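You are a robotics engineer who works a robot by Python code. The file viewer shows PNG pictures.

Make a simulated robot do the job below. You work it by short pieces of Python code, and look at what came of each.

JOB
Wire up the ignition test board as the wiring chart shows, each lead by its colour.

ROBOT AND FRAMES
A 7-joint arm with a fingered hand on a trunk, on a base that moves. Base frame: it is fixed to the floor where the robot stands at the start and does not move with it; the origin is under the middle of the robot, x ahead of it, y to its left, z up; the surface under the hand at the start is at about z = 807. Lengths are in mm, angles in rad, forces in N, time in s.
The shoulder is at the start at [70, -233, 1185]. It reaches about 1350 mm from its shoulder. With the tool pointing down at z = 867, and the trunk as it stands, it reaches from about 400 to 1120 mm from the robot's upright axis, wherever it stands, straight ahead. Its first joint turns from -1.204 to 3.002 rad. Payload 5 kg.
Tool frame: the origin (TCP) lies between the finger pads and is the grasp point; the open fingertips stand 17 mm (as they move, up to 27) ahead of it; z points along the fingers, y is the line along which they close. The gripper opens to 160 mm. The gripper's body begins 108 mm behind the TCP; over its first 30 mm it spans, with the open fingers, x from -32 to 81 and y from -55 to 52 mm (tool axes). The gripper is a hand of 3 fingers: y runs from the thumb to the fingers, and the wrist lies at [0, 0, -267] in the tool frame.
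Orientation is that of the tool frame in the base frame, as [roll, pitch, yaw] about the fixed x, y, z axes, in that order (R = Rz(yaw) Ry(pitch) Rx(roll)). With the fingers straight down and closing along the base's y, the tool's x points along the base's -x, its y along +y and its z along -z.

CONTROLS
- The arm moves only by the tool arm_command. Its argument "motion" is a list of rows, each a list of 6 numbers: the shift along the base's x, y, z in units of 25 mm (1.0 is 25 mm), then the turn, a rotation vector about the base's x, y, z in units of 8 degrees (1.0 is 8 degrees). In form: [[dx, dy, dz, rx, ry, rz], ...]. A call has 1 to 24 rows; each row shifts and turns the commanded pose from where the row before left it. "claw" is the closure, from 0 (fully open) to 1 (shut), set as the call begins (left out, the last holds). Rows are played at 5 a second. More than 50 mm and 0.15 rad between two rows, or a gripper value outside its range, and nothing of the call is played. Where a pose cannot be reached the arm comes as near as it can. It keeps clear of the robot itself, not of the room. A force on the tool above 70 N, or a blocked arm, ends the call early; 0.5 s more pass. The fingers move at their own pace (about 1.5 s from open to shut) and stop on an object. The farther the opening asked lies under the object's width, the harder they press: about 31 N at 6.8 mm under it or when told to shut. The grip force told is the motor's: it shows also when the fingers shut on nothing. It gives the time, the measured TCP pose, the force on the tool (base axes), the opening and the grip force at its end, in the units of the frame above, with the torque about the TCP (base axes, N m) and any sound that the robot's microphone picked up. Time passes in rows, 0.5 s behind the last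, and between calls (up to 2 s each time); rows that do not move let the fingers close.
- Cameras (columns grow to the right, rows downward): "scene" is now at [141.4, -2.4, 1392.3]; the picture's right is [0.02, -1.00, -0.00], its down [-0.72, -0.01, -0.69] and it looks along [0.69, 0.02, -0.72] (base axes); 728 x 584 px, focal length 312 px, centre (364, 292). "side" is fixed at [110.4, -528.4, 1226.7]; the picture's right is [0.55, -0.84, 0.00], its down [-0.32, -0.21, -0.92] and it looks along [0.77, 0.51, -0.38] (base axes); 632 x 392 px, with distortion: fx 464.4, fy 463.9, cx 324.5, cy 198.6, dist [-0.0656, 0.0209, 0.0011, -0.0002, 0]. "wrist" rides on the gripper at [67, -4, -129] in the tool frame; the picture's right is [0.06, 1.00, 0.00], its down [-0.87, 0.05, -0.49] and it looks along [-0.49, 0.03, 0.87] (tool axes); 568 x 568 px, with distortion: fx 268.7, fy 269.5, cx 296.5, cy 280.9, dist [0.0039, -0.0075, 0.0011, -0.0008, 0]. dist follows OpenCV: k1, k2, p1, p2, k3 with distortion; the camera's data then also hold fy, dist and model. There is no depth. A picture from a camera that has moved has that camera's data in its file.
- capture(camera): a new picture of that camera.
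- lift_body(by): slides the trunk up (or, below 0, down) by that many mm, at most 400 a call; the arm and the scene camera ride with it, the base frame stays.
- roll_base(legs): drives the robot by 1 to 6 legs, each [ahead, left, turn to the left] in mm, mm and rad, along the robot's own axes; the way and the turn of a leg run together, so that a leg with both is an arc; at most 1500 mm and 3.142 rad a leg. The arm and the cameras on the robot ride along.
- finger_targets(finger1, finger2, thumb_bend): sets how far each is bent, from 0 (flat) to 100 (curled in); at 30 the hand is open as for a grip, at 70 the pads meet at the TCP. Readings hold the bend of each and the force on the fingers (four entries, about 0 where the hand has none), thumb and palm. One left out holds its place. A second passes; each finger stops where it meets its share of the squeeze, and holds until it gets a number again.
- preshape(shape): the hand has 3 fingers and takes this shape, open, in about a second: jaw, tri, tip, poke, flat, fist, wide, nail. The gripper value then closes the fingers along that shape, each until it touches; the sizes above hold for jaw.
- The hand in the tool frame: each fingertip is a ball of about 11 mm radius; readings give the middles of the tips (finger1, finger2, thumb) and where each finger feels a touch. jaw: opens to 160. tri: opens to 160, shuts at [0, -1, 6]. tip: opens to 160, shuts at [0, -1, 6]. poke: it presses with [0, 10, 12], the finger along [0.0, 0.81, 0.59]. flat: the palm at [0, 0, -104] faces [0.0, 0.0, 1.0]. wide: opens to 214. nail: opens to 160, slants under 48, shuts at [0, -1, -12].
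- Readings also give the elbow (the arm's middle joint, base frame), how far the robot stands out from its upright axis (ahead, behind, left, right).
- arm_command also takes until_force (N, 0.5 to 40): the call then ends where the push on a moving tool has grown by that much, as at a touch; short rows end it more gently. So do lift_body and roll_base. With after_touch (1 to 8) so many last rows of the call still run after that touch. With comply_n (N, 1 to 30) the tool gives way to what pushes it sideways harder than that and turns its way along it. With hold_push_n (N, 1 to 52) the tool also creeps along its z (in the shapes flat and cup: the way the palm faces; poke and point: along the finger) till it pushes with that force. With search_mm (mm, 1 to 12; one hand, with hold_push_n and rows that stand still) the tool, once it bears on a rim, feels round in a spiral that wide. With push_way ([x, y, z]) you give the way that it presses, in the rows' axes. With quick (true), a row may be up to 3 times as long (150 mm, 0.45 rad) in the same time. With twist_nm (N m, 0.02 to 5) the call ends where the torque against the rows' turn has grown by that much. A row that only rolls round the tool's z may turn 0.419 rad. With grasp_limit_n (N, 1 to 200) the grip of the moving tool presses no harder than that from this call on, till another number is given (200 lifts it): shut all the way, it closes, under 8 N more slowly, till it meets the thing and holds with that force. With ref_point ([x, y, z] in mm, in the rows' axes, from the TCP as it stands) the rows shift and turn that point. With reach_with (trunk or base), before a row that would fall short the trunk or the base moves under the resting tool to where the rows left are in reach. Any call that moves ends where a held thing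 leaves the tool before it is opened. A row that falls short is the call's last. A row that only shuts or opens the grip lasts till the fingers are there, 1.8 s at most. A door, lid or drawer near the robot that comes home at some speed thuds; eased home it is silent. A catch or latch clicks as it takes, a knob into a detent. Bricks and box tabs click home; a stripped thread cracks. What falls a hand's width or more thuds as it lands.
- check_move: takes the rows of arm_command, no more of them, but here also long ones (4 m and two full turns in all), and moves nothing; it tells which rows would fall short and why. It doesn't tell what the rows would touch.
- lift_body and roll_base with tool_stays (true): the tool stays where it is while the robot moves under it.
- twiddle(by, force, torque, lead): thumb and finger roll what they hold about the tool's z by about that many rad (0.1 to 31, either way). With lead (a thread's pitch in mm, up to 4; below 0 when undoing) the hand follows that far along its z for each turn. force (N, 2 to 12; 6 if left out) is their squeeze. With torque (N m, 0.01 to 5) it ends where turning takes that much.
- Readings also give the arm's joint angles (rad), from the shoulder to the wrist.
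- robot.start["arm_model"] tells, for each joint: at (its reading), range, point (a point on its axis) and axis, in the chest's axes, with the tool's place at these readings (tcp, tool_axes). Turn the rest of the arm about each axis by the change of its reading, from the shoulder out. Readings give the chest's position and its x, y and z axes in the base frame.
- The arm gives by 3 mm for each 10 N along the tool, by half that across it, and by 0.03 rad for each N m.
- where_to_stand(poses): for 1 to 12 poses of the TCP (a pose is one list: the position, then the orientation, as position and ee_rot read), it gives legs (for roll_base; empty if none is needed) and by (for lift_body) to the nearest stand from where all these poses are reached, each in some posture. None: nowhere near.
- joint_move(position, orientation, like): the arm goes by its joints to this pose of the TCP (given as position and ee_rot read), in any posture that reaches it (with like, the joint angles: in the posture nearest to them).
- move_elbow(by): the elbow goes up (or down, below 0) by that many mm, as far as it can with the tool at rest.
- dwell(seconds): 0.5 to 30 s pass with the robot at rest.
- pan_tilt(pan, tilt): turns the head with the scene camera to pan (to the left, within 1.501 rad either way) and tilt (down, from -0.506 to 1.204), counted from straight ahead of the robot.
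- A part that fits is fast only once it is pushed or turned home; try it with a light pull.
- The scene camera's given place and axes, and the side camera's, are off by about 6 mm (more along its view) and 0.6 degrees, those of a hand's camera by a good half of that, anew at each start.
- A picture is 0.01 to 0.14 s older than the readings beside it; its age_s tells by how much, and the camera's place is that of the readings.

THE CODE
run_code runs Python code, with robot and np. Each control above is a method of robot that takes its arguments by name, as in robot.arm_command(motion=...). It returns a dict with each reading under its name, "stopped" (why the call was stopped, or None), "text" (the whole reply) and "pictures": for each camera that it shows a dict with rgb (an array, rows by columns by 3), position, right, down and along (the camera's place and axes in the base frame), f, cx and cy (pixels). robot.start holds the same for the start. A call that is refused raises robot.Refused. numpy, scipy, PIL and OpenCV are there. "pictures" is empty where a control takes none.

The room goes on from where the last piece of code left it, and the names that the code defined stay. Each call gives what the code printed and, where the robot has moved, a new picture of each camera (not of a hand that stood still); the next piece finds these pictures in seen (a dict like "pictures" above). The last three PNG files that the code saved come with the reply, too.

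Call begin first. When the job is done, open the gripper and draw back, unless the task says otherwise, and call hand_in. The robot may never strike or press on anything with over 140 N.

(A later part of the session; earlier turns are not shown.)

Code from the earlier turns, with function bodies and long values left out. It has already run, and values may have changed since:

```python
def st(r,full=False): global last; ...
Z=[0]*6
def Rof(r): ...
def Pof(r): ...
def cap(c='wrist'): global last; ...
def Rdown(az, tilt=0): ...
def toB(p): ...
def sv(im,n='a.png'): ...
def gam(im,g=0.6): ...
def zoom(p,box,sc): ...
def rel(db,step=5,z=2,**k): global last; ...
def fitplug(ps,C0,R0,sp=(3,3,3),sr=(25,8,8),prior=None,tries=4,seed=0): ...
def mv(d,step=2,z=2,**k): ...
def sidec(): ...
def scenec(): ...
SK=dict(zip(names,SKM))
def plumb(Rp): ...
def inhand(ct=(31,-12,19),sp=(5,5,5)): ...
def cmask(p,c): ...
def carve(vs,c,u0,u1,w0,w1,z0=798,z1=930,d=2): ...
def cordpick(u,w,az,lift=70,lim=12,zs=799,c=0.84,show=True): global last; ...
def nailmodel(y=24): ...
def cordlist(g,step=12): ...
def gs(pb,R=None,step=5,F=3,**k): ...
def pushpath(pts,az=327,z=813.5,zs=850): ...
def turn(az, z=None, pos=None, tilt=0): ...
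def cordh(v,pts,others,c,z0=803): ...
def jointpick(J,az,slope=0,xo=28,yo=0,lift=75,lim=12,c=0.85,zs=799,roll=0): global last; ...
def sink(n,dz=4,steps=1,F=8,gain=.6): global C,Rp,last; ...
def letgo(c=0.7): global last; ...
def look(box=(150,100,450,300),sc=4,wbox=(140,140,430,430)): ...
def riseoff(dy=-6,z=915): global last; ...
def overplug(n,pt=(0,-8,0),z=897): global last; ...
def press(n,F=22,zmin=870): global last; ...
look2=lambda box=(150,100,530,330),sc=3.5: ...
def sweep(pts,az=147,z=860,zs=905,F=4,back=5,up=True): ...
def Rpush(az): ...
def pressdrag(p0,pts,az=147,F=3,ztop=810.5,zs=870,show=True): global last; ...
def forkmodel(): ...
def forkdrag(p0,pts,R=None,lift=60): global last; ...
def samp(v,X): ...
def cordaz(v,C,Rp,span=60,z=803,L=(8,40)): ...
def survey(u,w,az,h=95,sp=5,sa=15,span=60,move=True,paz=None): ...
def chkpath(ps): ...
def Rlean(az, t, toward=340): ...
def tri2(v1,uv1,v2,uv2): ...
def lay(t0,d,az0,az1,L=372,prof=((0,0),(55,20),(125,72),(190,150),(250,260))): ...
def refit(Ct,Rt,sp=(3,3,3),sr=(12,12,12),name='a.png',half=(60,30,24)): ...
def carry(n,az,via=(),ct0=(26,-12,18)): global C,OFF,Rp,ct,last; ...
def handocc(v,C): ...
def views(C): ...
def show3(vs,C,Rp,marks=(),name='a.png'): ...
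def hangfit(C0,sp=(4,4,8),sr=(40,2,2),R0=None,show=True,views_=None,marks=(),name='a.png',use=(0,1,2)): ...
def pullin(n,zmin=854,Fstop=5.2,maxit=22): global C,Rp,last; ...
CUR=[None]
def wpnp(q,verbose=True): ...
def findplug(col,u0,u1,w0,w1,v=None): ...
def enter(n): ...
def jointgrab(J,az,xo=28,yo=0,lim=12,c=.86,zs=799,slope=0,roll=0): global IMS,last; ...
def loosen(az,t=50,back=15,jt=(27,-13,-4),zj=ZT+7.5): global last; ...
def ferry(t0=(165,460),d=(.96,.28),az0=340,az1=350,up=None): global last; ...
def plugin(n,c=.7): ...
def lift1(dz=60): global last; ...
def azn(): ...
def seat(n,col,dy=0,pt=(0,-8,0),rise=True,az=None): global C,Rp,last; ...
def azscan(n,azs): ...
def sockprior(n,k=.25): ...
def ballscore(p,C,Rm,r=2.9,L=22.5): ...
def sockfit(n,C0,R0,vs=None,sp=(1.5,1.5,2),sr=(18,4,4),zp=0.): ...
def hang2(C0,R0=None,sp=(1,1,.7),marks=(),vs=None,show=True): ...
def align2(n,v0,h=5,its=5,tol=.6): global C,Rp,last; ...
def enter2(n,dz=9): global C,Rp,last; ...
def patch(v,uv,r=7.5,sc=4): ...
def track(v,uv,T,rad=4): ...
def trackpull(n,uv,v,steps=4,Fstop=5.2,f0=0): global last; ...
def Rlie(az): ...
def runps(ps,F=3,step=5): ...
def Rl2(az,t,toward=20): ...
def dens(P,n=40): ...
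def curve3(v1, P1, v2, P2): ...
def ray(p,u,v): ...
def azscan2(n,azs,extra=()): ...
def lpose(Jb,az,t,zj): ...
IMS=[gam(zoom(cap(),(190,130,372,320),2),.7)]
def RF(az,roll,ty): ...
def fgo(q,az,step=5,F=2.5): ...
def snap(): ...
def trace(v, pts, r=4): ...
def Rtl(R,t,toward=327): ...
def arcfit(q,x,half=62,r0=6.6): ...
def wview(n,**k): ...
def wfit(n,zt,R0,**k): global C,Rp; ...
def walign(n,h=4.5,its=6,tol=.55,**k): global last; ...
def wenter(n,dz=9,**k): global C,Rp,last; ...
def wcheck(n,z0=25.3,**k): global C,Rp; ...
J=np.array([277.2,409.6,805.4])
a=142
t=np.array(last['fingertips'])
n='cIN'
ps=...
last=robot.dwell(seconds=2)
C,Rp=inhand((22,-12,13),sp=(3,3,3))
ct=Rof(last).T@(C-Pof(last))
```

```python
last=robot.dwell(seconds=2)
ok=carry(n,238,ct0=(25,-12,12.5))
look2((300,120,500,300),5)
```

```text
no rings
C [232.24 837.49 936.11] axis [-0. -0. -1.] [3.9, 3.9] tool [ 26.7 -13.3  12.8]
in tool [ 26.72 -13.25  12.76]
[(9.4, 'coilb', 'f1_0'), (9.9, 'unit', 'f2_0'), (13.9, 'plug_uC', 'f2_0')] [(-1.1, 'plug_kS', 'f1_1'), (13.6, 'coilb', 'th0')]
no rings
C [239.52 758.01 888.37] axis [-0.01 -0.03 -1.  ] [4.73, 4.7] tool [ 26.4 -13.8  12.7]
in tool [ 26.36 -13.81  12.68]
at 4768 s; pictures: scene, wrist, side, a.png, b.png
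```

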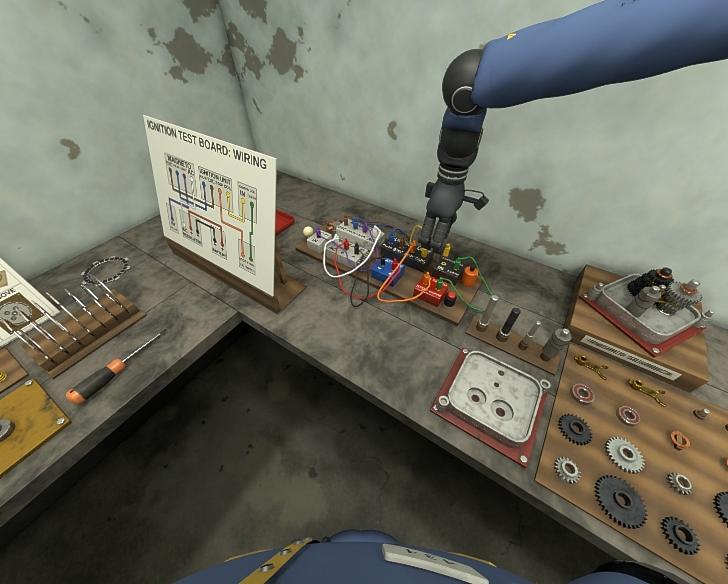

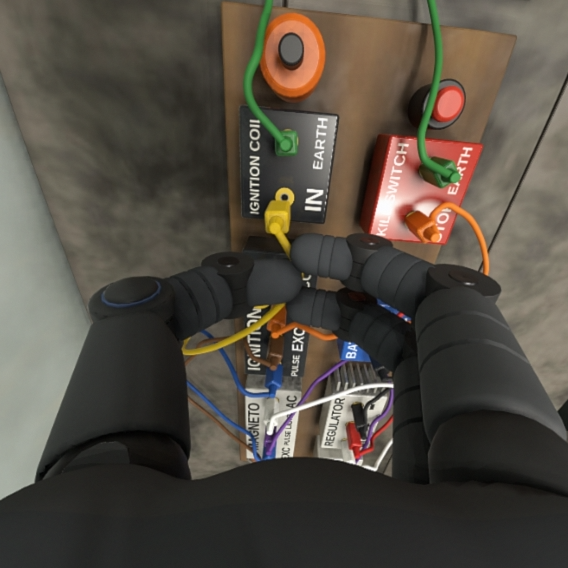

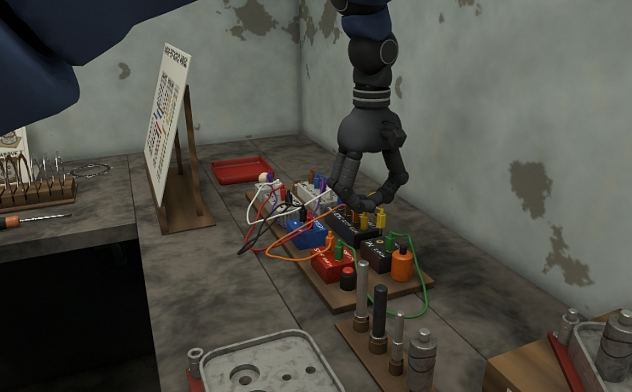

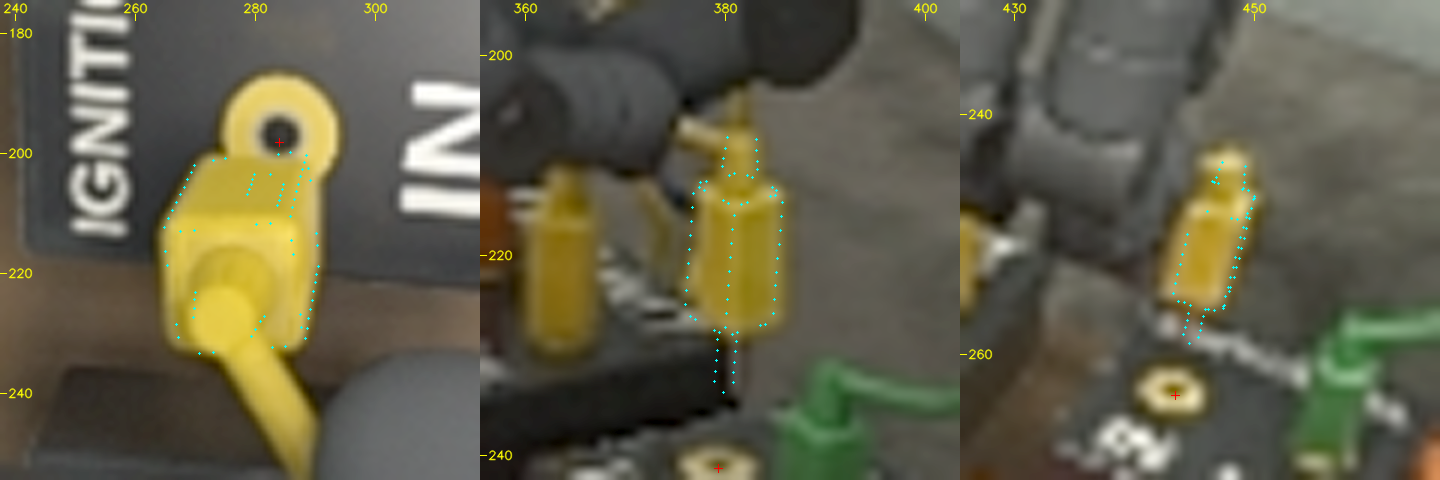

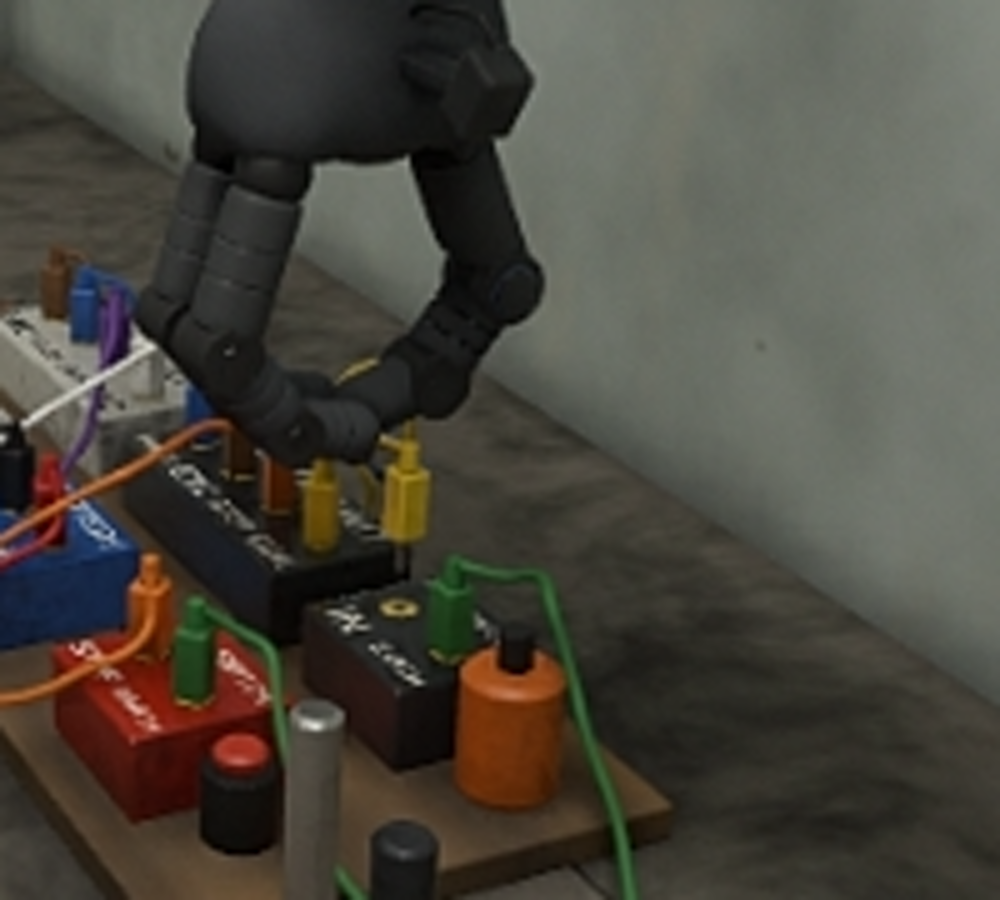

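```python
ZTOOL=(25.5,-12.5,12.7)
last=robot.dwell(seconds=4)
ims=[]
for k in range(5):
    q=wfit(n,ZTOOL,Rp);ims.append(zoom(cap('side'),(366,200,396,250),8));last=robot.dwell(seconds=.5+.07*k)
sv(np.hstack(ims),'b.png')
```

```text
arc 33 [0.71 0.1 ]
C [239.42 758.54 888.4 ] axis [-0. -0. -1.] [5.97, 5.97, 5.97] tip err [-0.13  1.4  14.86] top [ 0.11  1.49 63.86]
arc 33 [0.69 0.09]
C [239.39 758.5  888.41] axis [-0. -0. -1.] [6.02, 6.02, 6.02] tip err [-0.17  1.31 14.86] top [ 0.08  1.5  63.86]
arc 33 [0.71 0.08]
C [239.44 758.49 888.4 ] axis [ 0. -0. -1.] [6.02, 6.02, 6.02] tip err [ 0.03  1.31 14.86] top [ 0.01  1.48 63.86]
arc 33 [0.71 0.1 ]
C [239.4  758.51 888.41] axis [-0.01 -0.   -1.  ] [5.94, 5.94, 5.94] tip err [-0.15  1.35 14.86] top [ 0.1   1.48 63.86]
arc 33 [0.7 0.1]
C [239.42 758.5  888.42] axis [ 0. -0. -1.] [6.07, 6.07, 6.07] tip err [ 0.02  1.32 14.88] top [-0.01  1.48 63.88]
at 4775 s; pictures: scene, wrist, side, a.png, b.png
```

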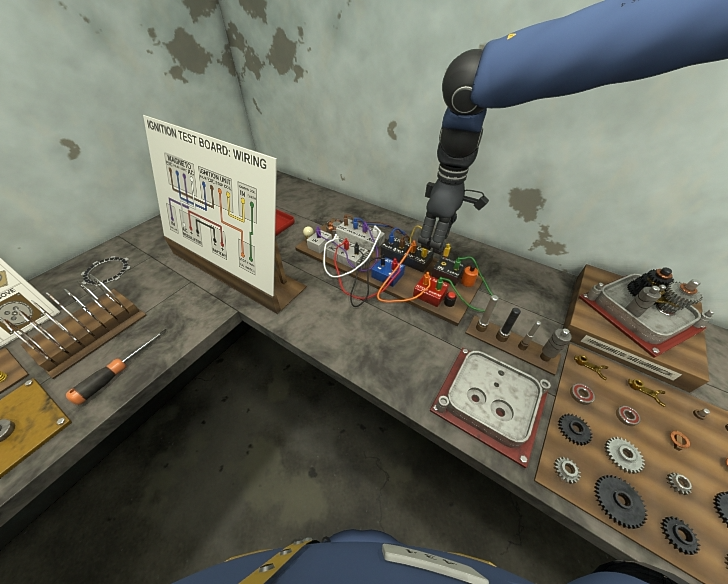

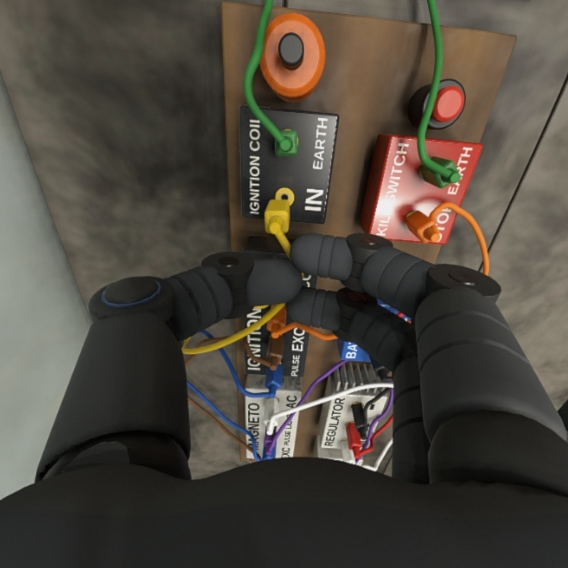

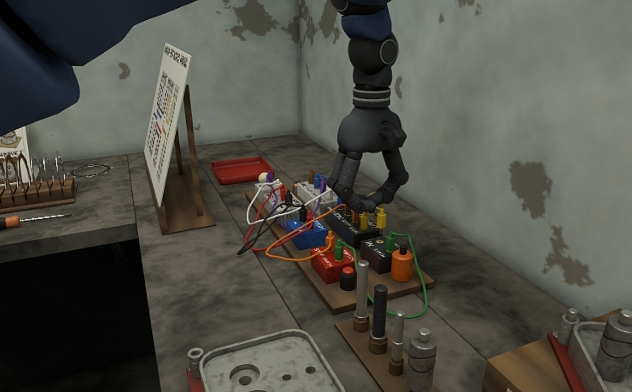

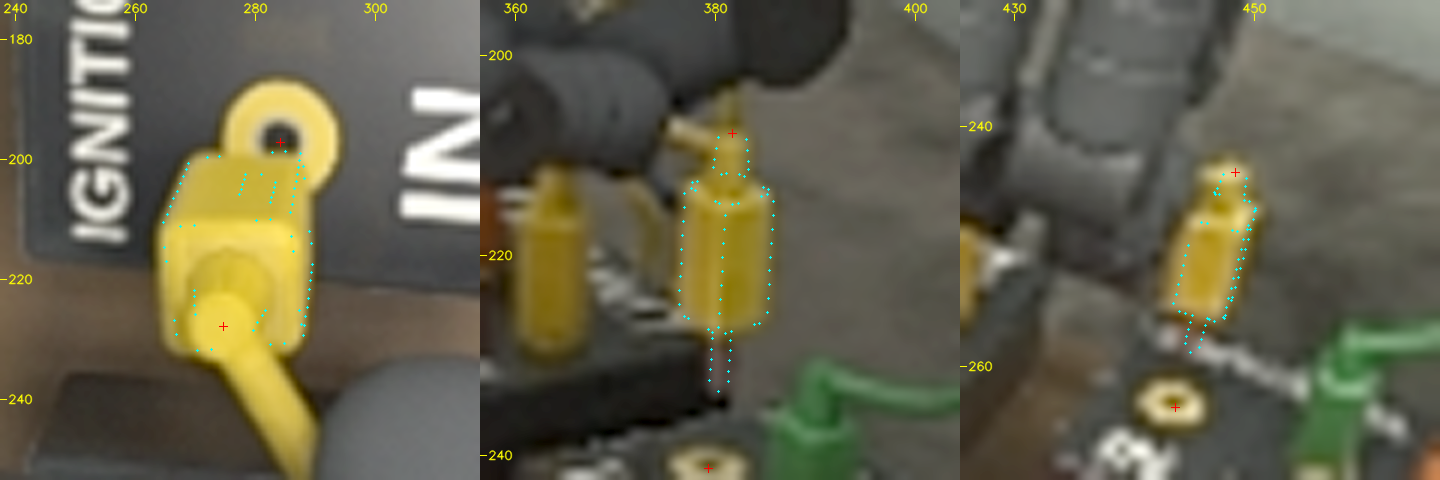

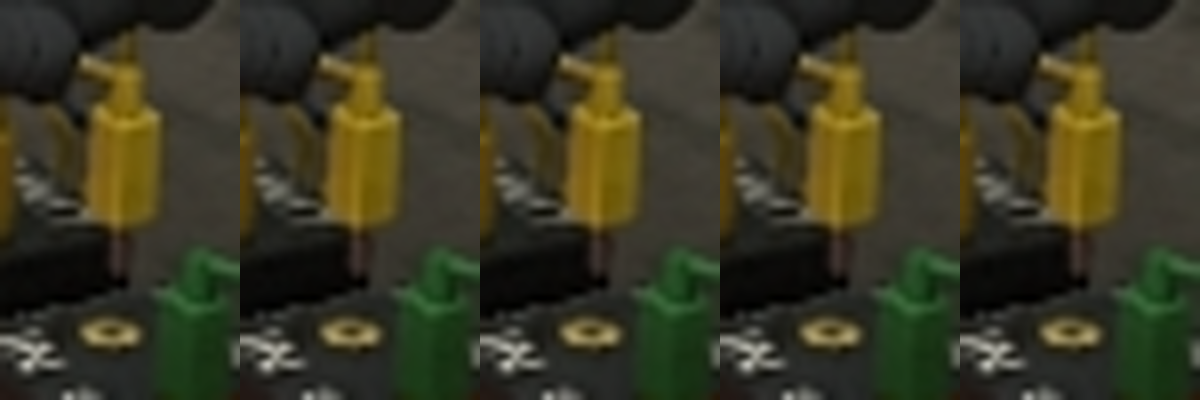

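```python
for i in range(6):
    d=SK[n]+[0,0,4.5+26.5]-C
    if i>0:
        if np.linalg.norm(d[:2])<.6: break
        d*=.65
        if -2<d[2]<1: d[2]=0
    mv(d,step=1.5,z=3);last=robot.dwell(seconds=3);q=wfit(n,ZTOOL,Rp)
```

```text
arc 33 [-0.    0.34]
C [238.46 757.29 879.1 ] axis [-0.01 -0.   -1.  ] [5.38, 5.36, 5.36] tip err [-1.3   0.14  5.56] top [-0.68  0.25 54.55]
arc 33 [-0.01 -0.97]
C [239.58 756.71 878.49] axis [ 0.01 -0.   -1.  ] [5.53, 5.53, 5.53] tip err [ 0.53 -0.47  4.95] top [-0.16 -0.3  53.95]
at 4784 s; pictures: scene, wrist, side, a.png
```

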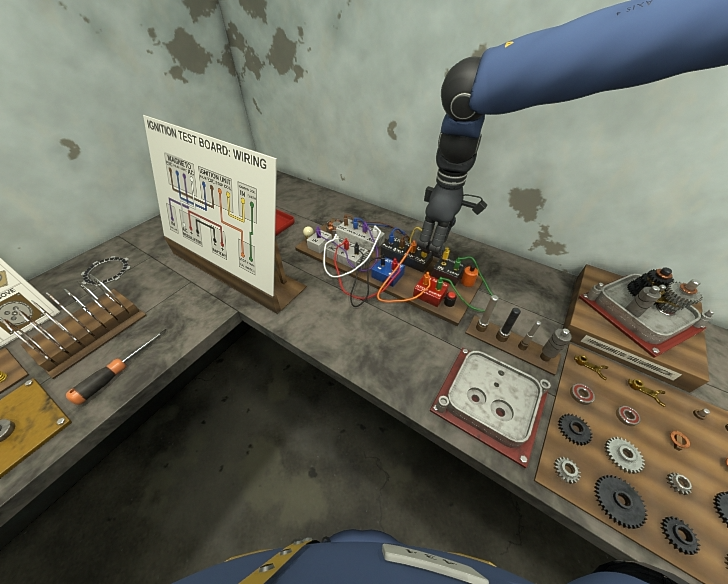

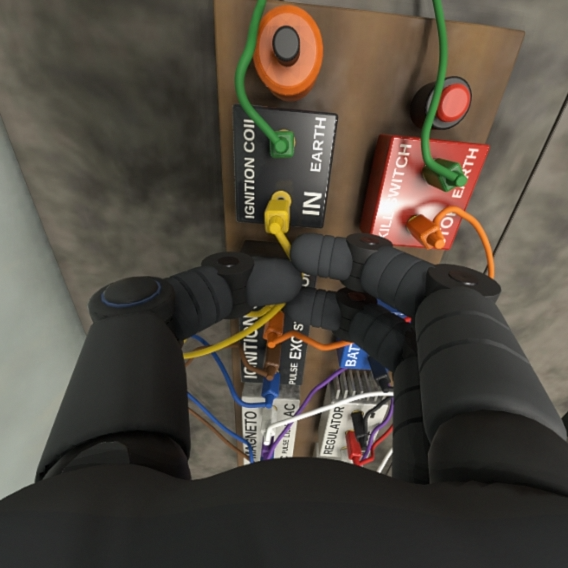

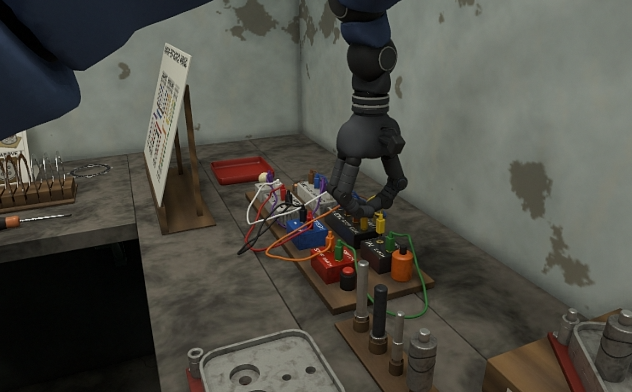

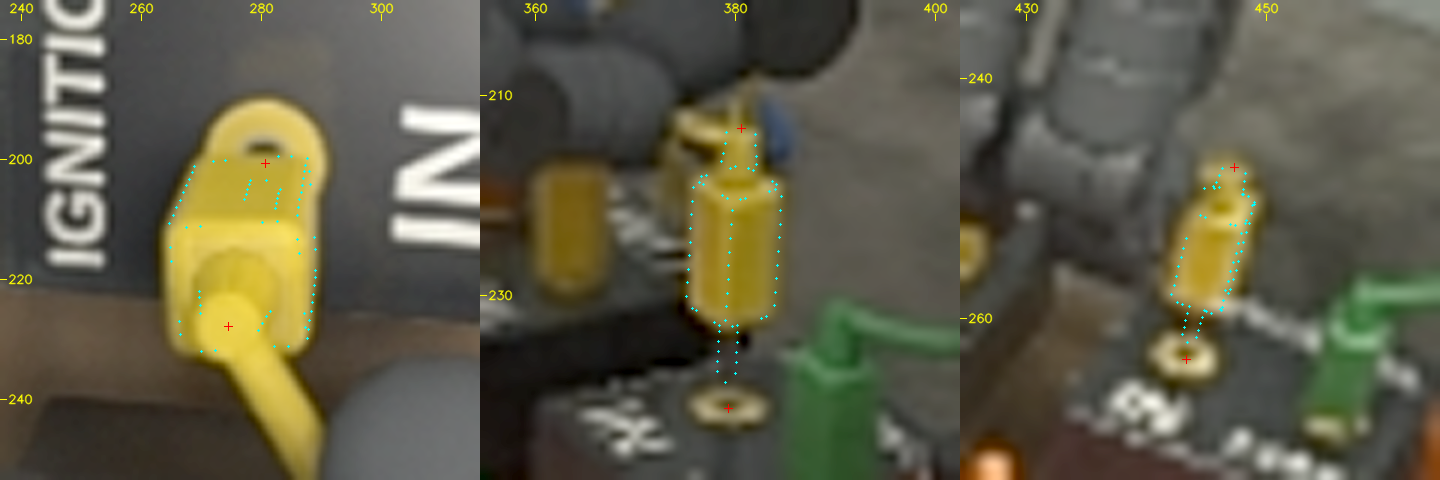

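```python
last=robot.dwell(seconds=2)
q=wenter(n,8.5)
```

```text
arc 33 [-0.35  0.09]
z 883.0 top [ 0.83 -0.96] tip [-1.2   0.69 -0.89] [5.91, 5.91, 5.91] [ 0.34 -0.58  1.3 ]
at 4788 s; pictures: scene, wrist, side, a.png
```

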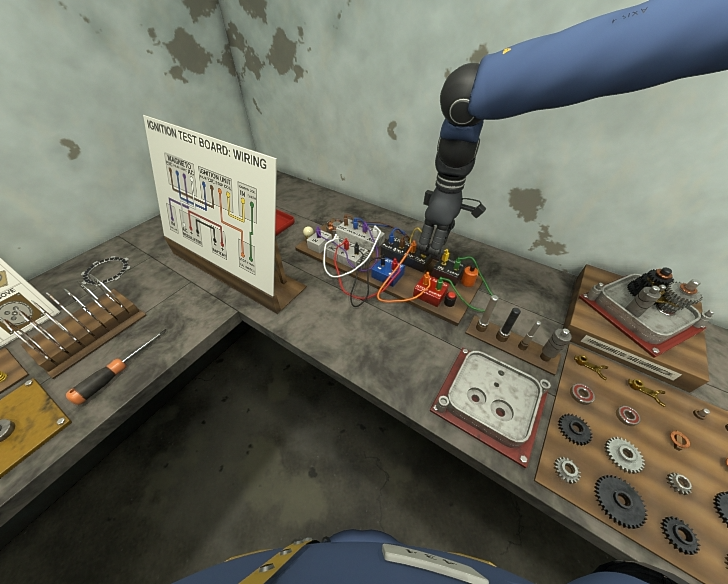

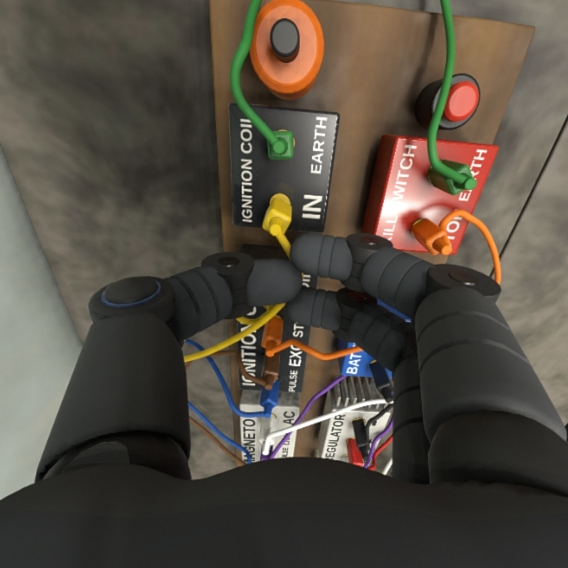

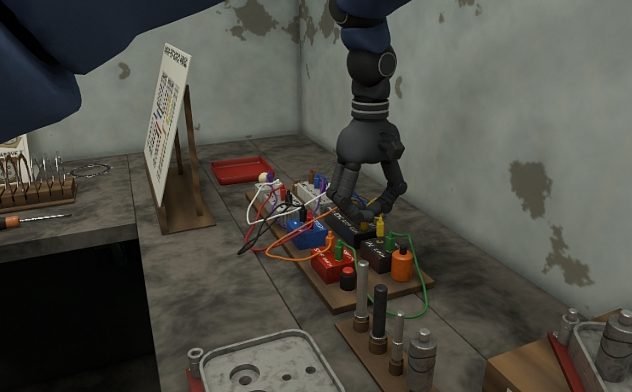

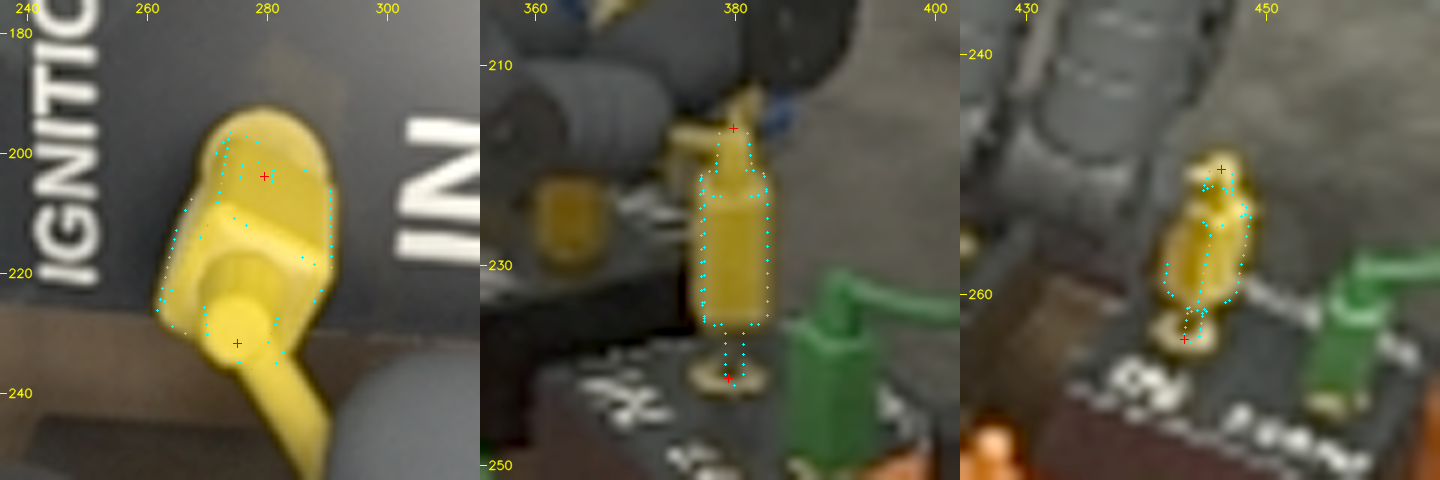

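```python
v=q;uv=np.array([275.2,229.4])
uv,v,fz=trackpull2(n,uv,v,steps=3)
vs=[v,handocc(sidec(),C),handocc(scenec(),C)]
C,Rp,scs=fitplug(vs,SK[n]+[0,0,25],plumb(Rp),sp=(1.2,1.2,1.2),sr=(15,3,3),tries=3,prior=lambda C,Rm:-.15*ballscore(vs[0],C,Rm))
print(toB(C),toB(Rp[:,0]),scs,'top',toB(C-Rp[:,0]*22.5-SK[n]),'tip',toB(C+Rp[:,0]*26.5-SK[n]))
show3(vs,C,Rp,[SK[n]],'c.png')
```

```text
arc 33 [-0.4   0.36]
z 880.5 F [-0.   0.1  0. ] top [ 1.  -0.1] uv [274.5  231.68] ncc 0.99
arc 33 [-0.17  0.01]
z 876.5 F [ 0.1 -0.2  0.3] top [0.9 0.3] uv [273.8  235.94] ncc 0.98
arc 33 [-0.75 -0.23]
z 874.5 F [ 0.1 -0.   1. ] top [ 0.9 -0.6] uv [274.09 240.86] ncc 0.99
[240.09 756.88 871.43] [-0.02  0.01 -1.  ] [6.26, 6.26, 6.26] top [ 1.12 -0.49 46.88] tip [ 0.13  0.1  -2.11]
at 4792 s; pictures: scene, wrist, side, a.png, c.png
```

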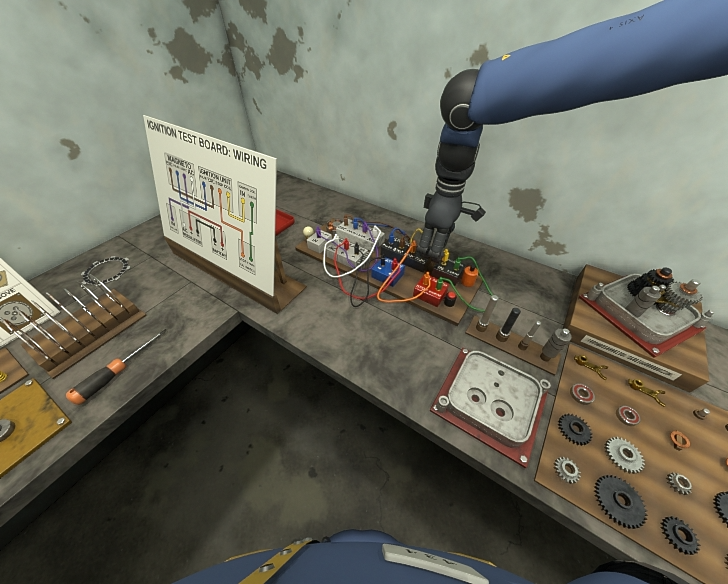

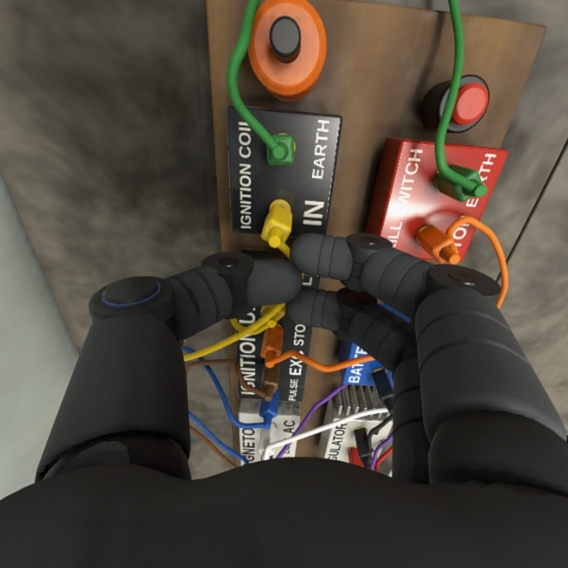

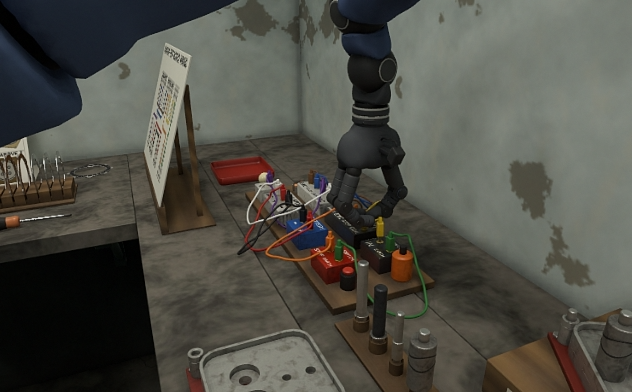

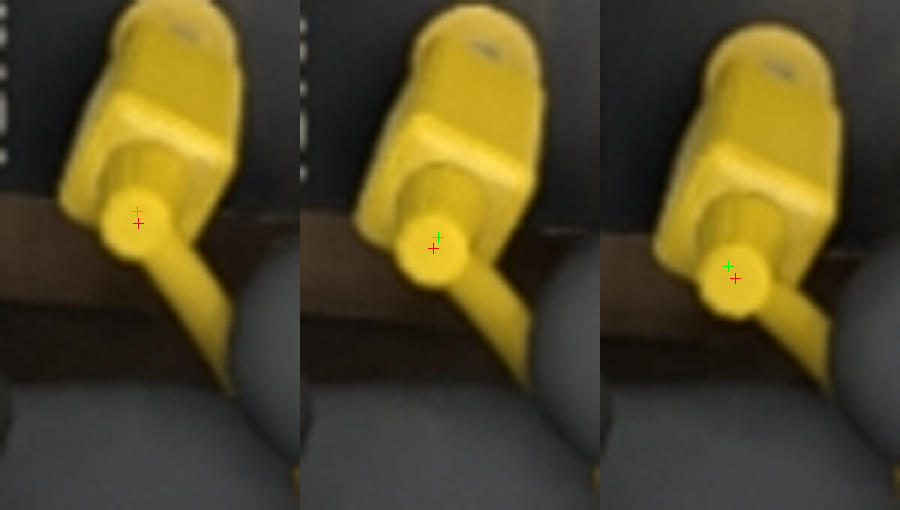

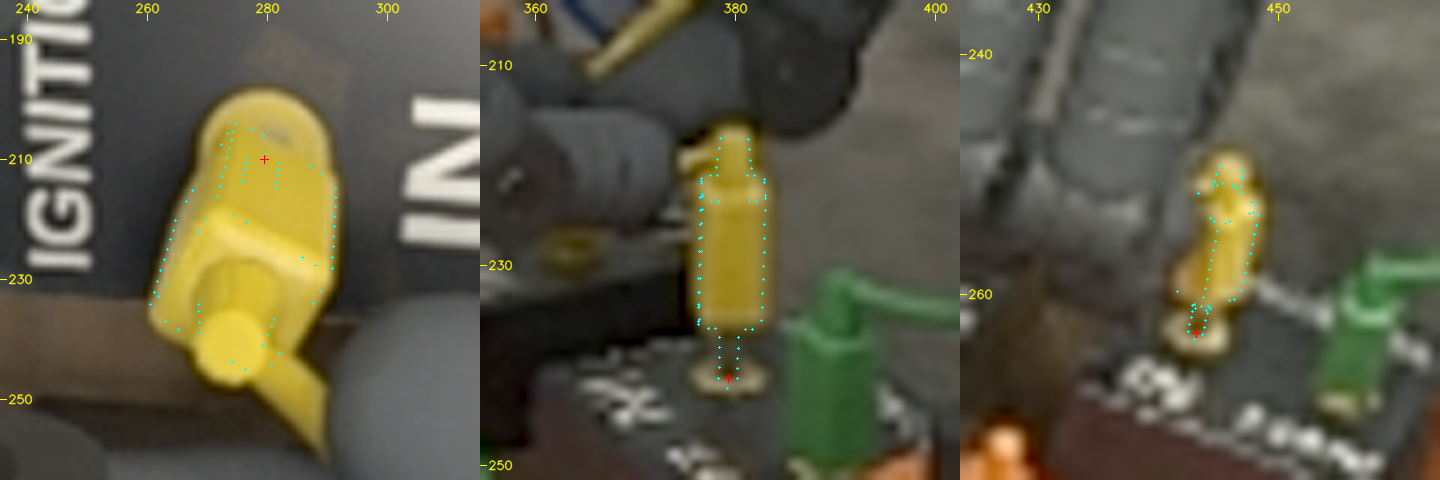

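```python
uv,v,fz=trackpull2(n,uv,v,steps=5,f0=fz,Fstop=4.5)
vs=[v,handocc(sidec(),C),handocc(scenec(),C)]
C,Rp,scs=fitplug(vs,SK[n]+[0,0,22],plumb(Rp),sp=(1.2,1.2,2.5),sr=(25,3,3),tries=3,prior=lambda C,Rm:-.15*ballscore(vs[0],C,Rm))
print(toB(C),toB(Rp[:,0]),scs,'top',toB(C-Rp[:,0]*22.5-SK[n]),'tip',toB(C+Rp[:,0]*26.5-SK[n]))
show3(vs,C,Rp,[SK[n]],'c.png')
```

```text
arc 33 [-0.16 -0.31]
z 871.2 F [-0.7  0.1  1.2] top [ 0.2 -1. ] uv [275.37 247.43] ncc 0.98
arc 33 [-0.77  0.51]
z 868.3 F [-0.2 -0.2  1.1] top [ 1.5 -0.4] uv [276.32 253.34] ncc 0.99
arc 33 [-0.03  0.41]
z 866.7 F [-0.  -0.2  2. ] top [ 0.6 -0.9] uv [277.27 256.94] ncc 0.99
arc 33 [-0.41  0.47]
z 864.3 F [ 0.4 -0.1  3.2] top [ 0.5 -0.4] uv [277.23 259.55] ncc 0.99
arc 33 [-0.19  0.34]
z 861.8 F [0.2 0.  2.5] top [-1.2  0.6] uv [276.2  261.17] ncc 0.99
[239.18 757.18 867.74] [-0.02 -0.03 -1.  ] [6.12, 6.1, 6.1] top [ 0.12  0.7  43.18] tip [-0.66 -0.64 -5.79]
at 4798 s; pictures: scene, wrist, side, a.png, c.png
```

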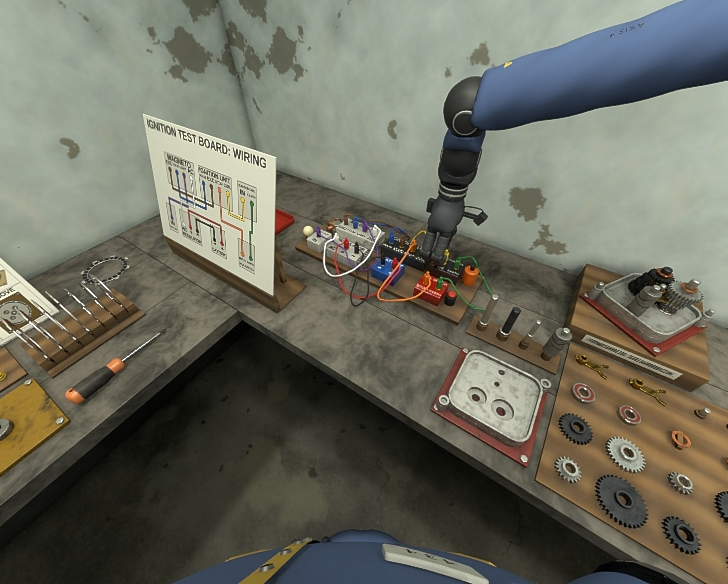

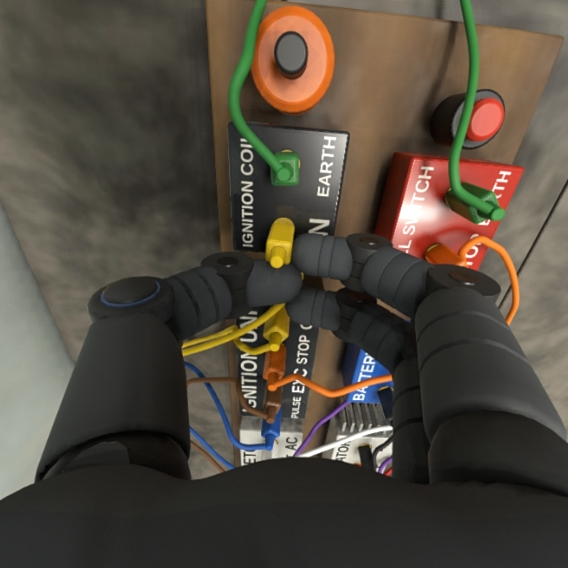

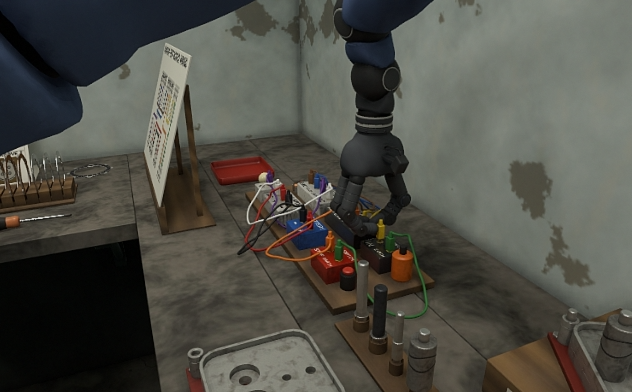

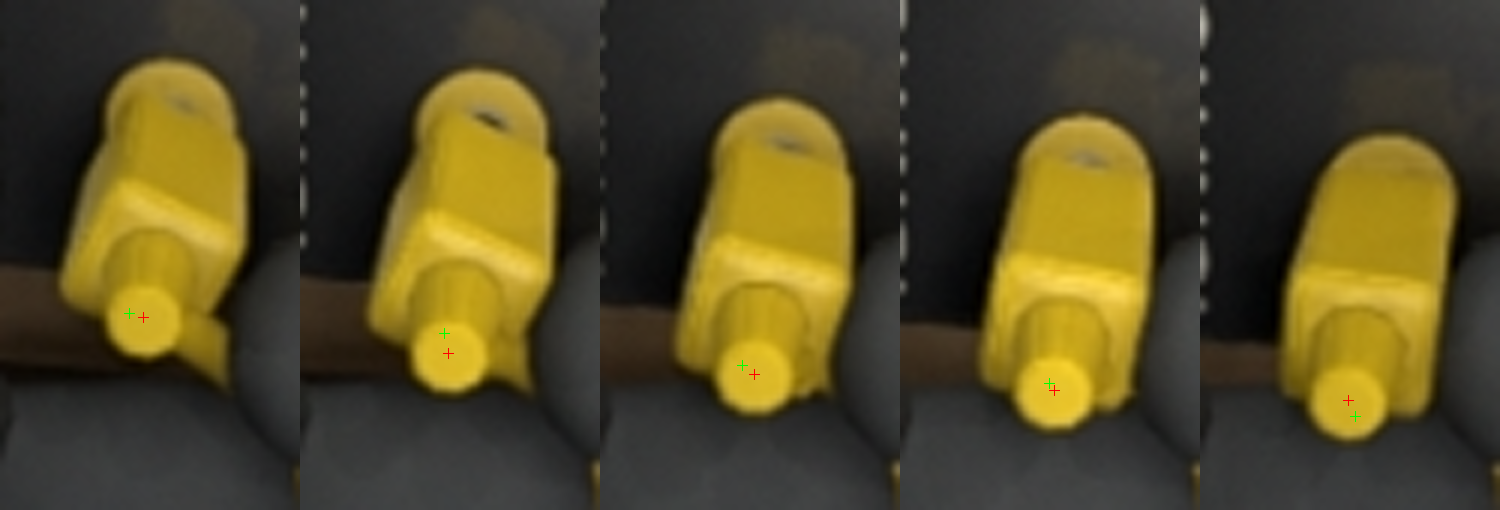

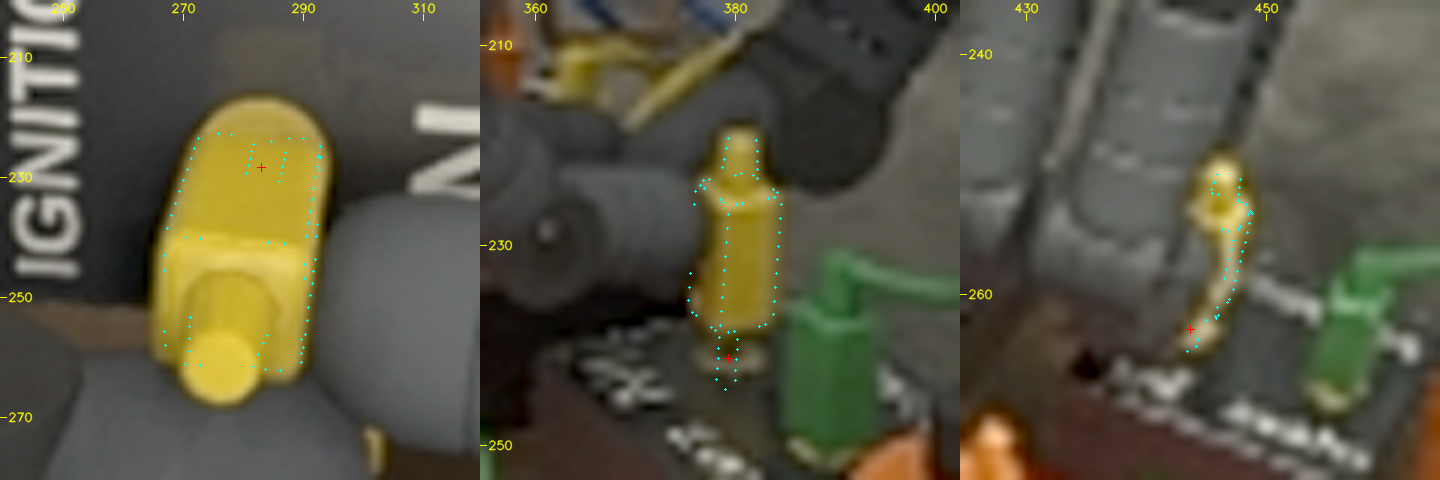

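```python
uv,v,fz=trackpull2(n,uv,v,steps=2,f0=fz,Fstop=4.)
letgo(.8);sv(gam(zoom(cap(),(120,160,420,420),3),.7),'b.png')
vs=[wview(n,half=45),handocc(sidec(),C),handocc(scenec(),C)]
C,Rp,_,scs=sockfit(n,SK[n]+[0,0,19.5],plumb(Rp),vs=vs,sp=(1,1,2),sr=(15,3,3))
print(toB(C),toB(Rp[:,0]),scs,'top',toB(C-Rp[:,0]*22.5-SK[n]),'tip',toB(C+Rp[:,0]*26.5-SK[n]))
show3(vs,C,Rp,[SK[n]],'c.png')
```

```text
arc 33 [-1.25  0.51]
z 860.3 F [ 0.9 -0.2  4.7] top [-0.   0.1] uv [276.82 262.79] ncc 0.99
t 4800.9 pos [766.6, -189.3, 864.5] rot [-3.138, 0.004, -2.128] F [0.1, -0.7, 0.1] T [0.01, 0.02, -0.05] w 0.0 gf 11.4 stop None
t 4803.0 pos [766.6, -189.3, 864.4] rot [-3.138, 0.004, -2.128] F [-0.5, -0.1, 0.1] T [0.01, 0.02, -0.02] w 32.6 gf 0.0 stop None
[[14.7, 25.3, -11.8], [-15.5, 26.7, -11.5], [0.3, -28.0, -13.0]] [0.0, 0.0, 0.0, 0.1, 0.1, 0.0]
arc 33 [-0.47  0.66]
[239.21 757.09 866.96] [ 0.01 -0.02 -1.  ] [5.77, 5.77] top [-0.4   0.38 42.41] tip [ 0.01 -0.46 -6.58]
at 4803 s; pictures: scene, wrist, side, a.png, b.png, c.png
```

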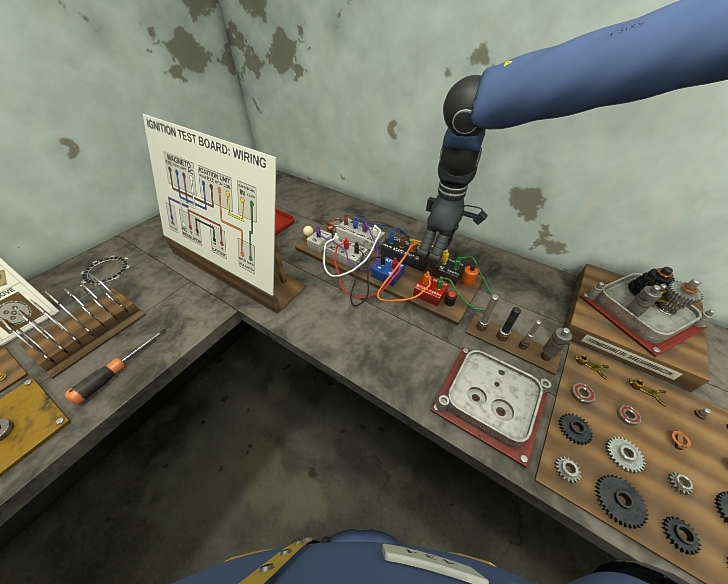

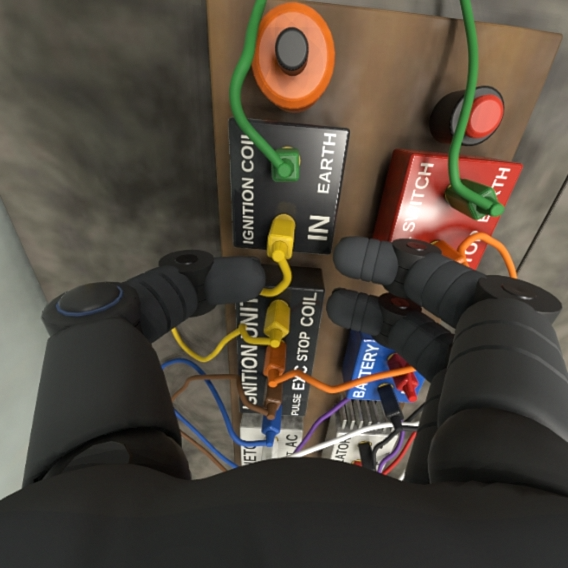

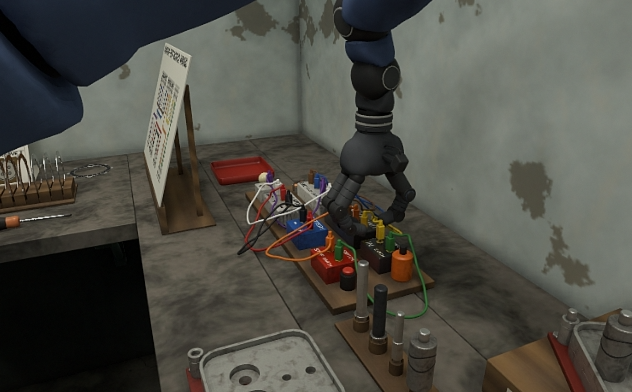

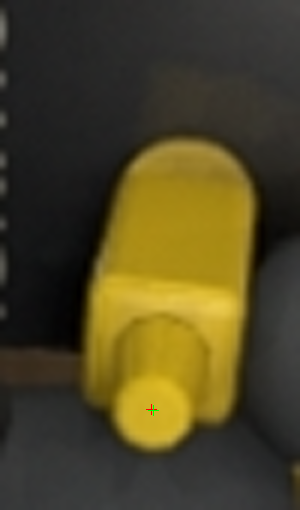

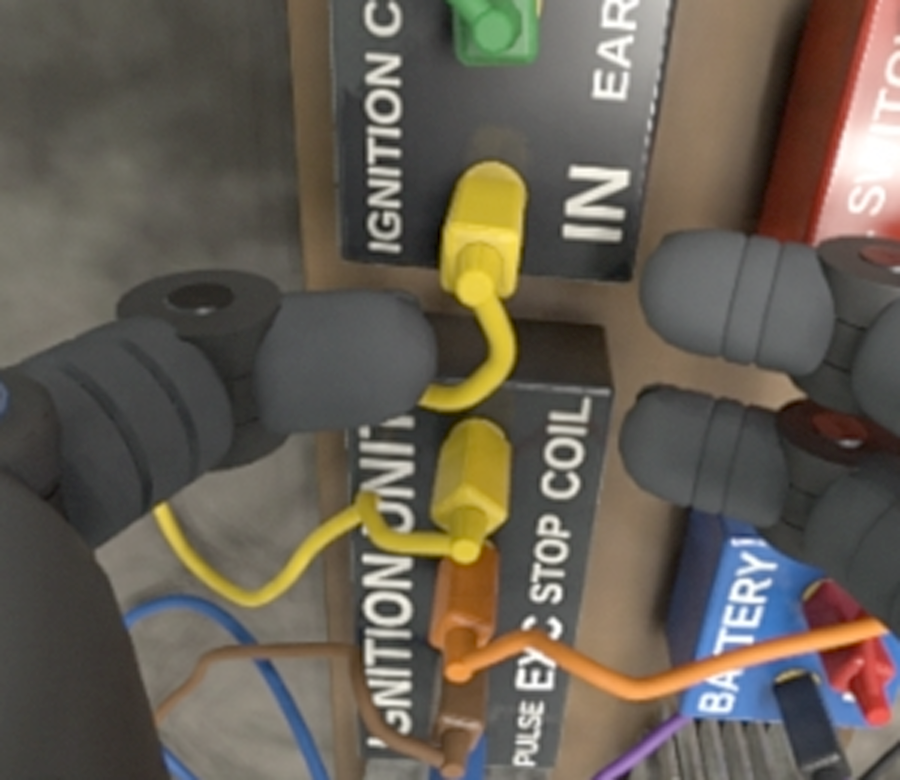

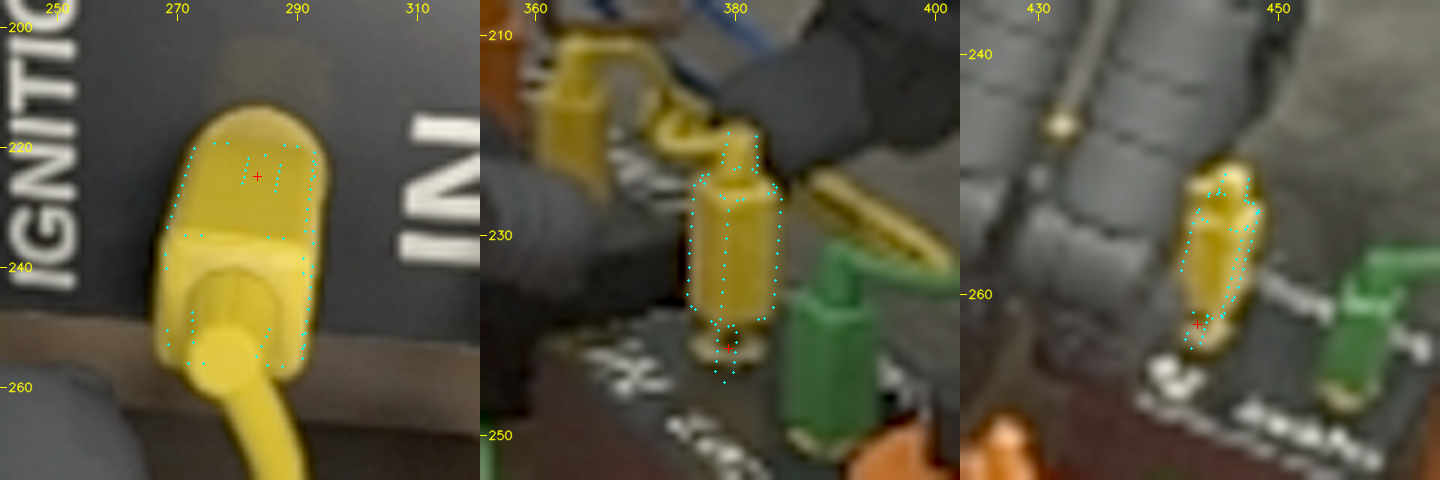

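```python
seat(n,'yellow',az=235)
```

```text
t 4806.5 pos [765.9, -189.6, 915.2] rot [-3.138, 0.006, -2.128] F [0.8, -0.2, 0.0] T [-0.01, 0.01, -0.01] w 32.6 gf 0.1 stop None
no rings
before [238.97 756.82 866.67] [ 0.02  0.   -1.  ] [5.62, 5.62]
no rings
off [0. 0. 0.]
err [ 0.45 -0.14  1.3 ]
  z 888.4 [-0.4  -1.17 -0.9 ]  
  z 885.0 [0.8  0.31 0.  ]  
  z 883.5 [0.39 0.23 2.2 ]  
  z 882.5 [-0.08 -0.31  5.3 ]  
  z 881.2 [-0.44  0.05  7.6 ]  
  z 879.7 [-0.58 -0.34 10.2 ]  
  z 875.7 [-1.06  0.57  7.5 ]  
  z 875.4 [-1.97 -0.27 10.9 ]  
  z 875.5 [-2.34  0.8  16.9 ]  
  z 875.0 [-1.25  2.12 21.5 ]  
no rings
after [239.2  756.97 859.13] [-0.   -0.01 -1.  ] [4.79, 4.79]
{'mL': 'purple', 'lIN': 'purple', 'r+': 'red', 'b+': 'red', 'r-': 'black', 'b-': 'black', 'rAC': 'white', 'mAC': 'white', 'mP': 'blue', 'uP': 'blue', 'uE': 'brown', 'mE': 'brown', 'cE': 'green', 'kE': 'green', 'uS': 'orange', 'kS': 'orange', 'uC': 'yellow', 'cIN': 'yellow'}
at 4830 s; pictures: scene, wrist, side, c.png
```

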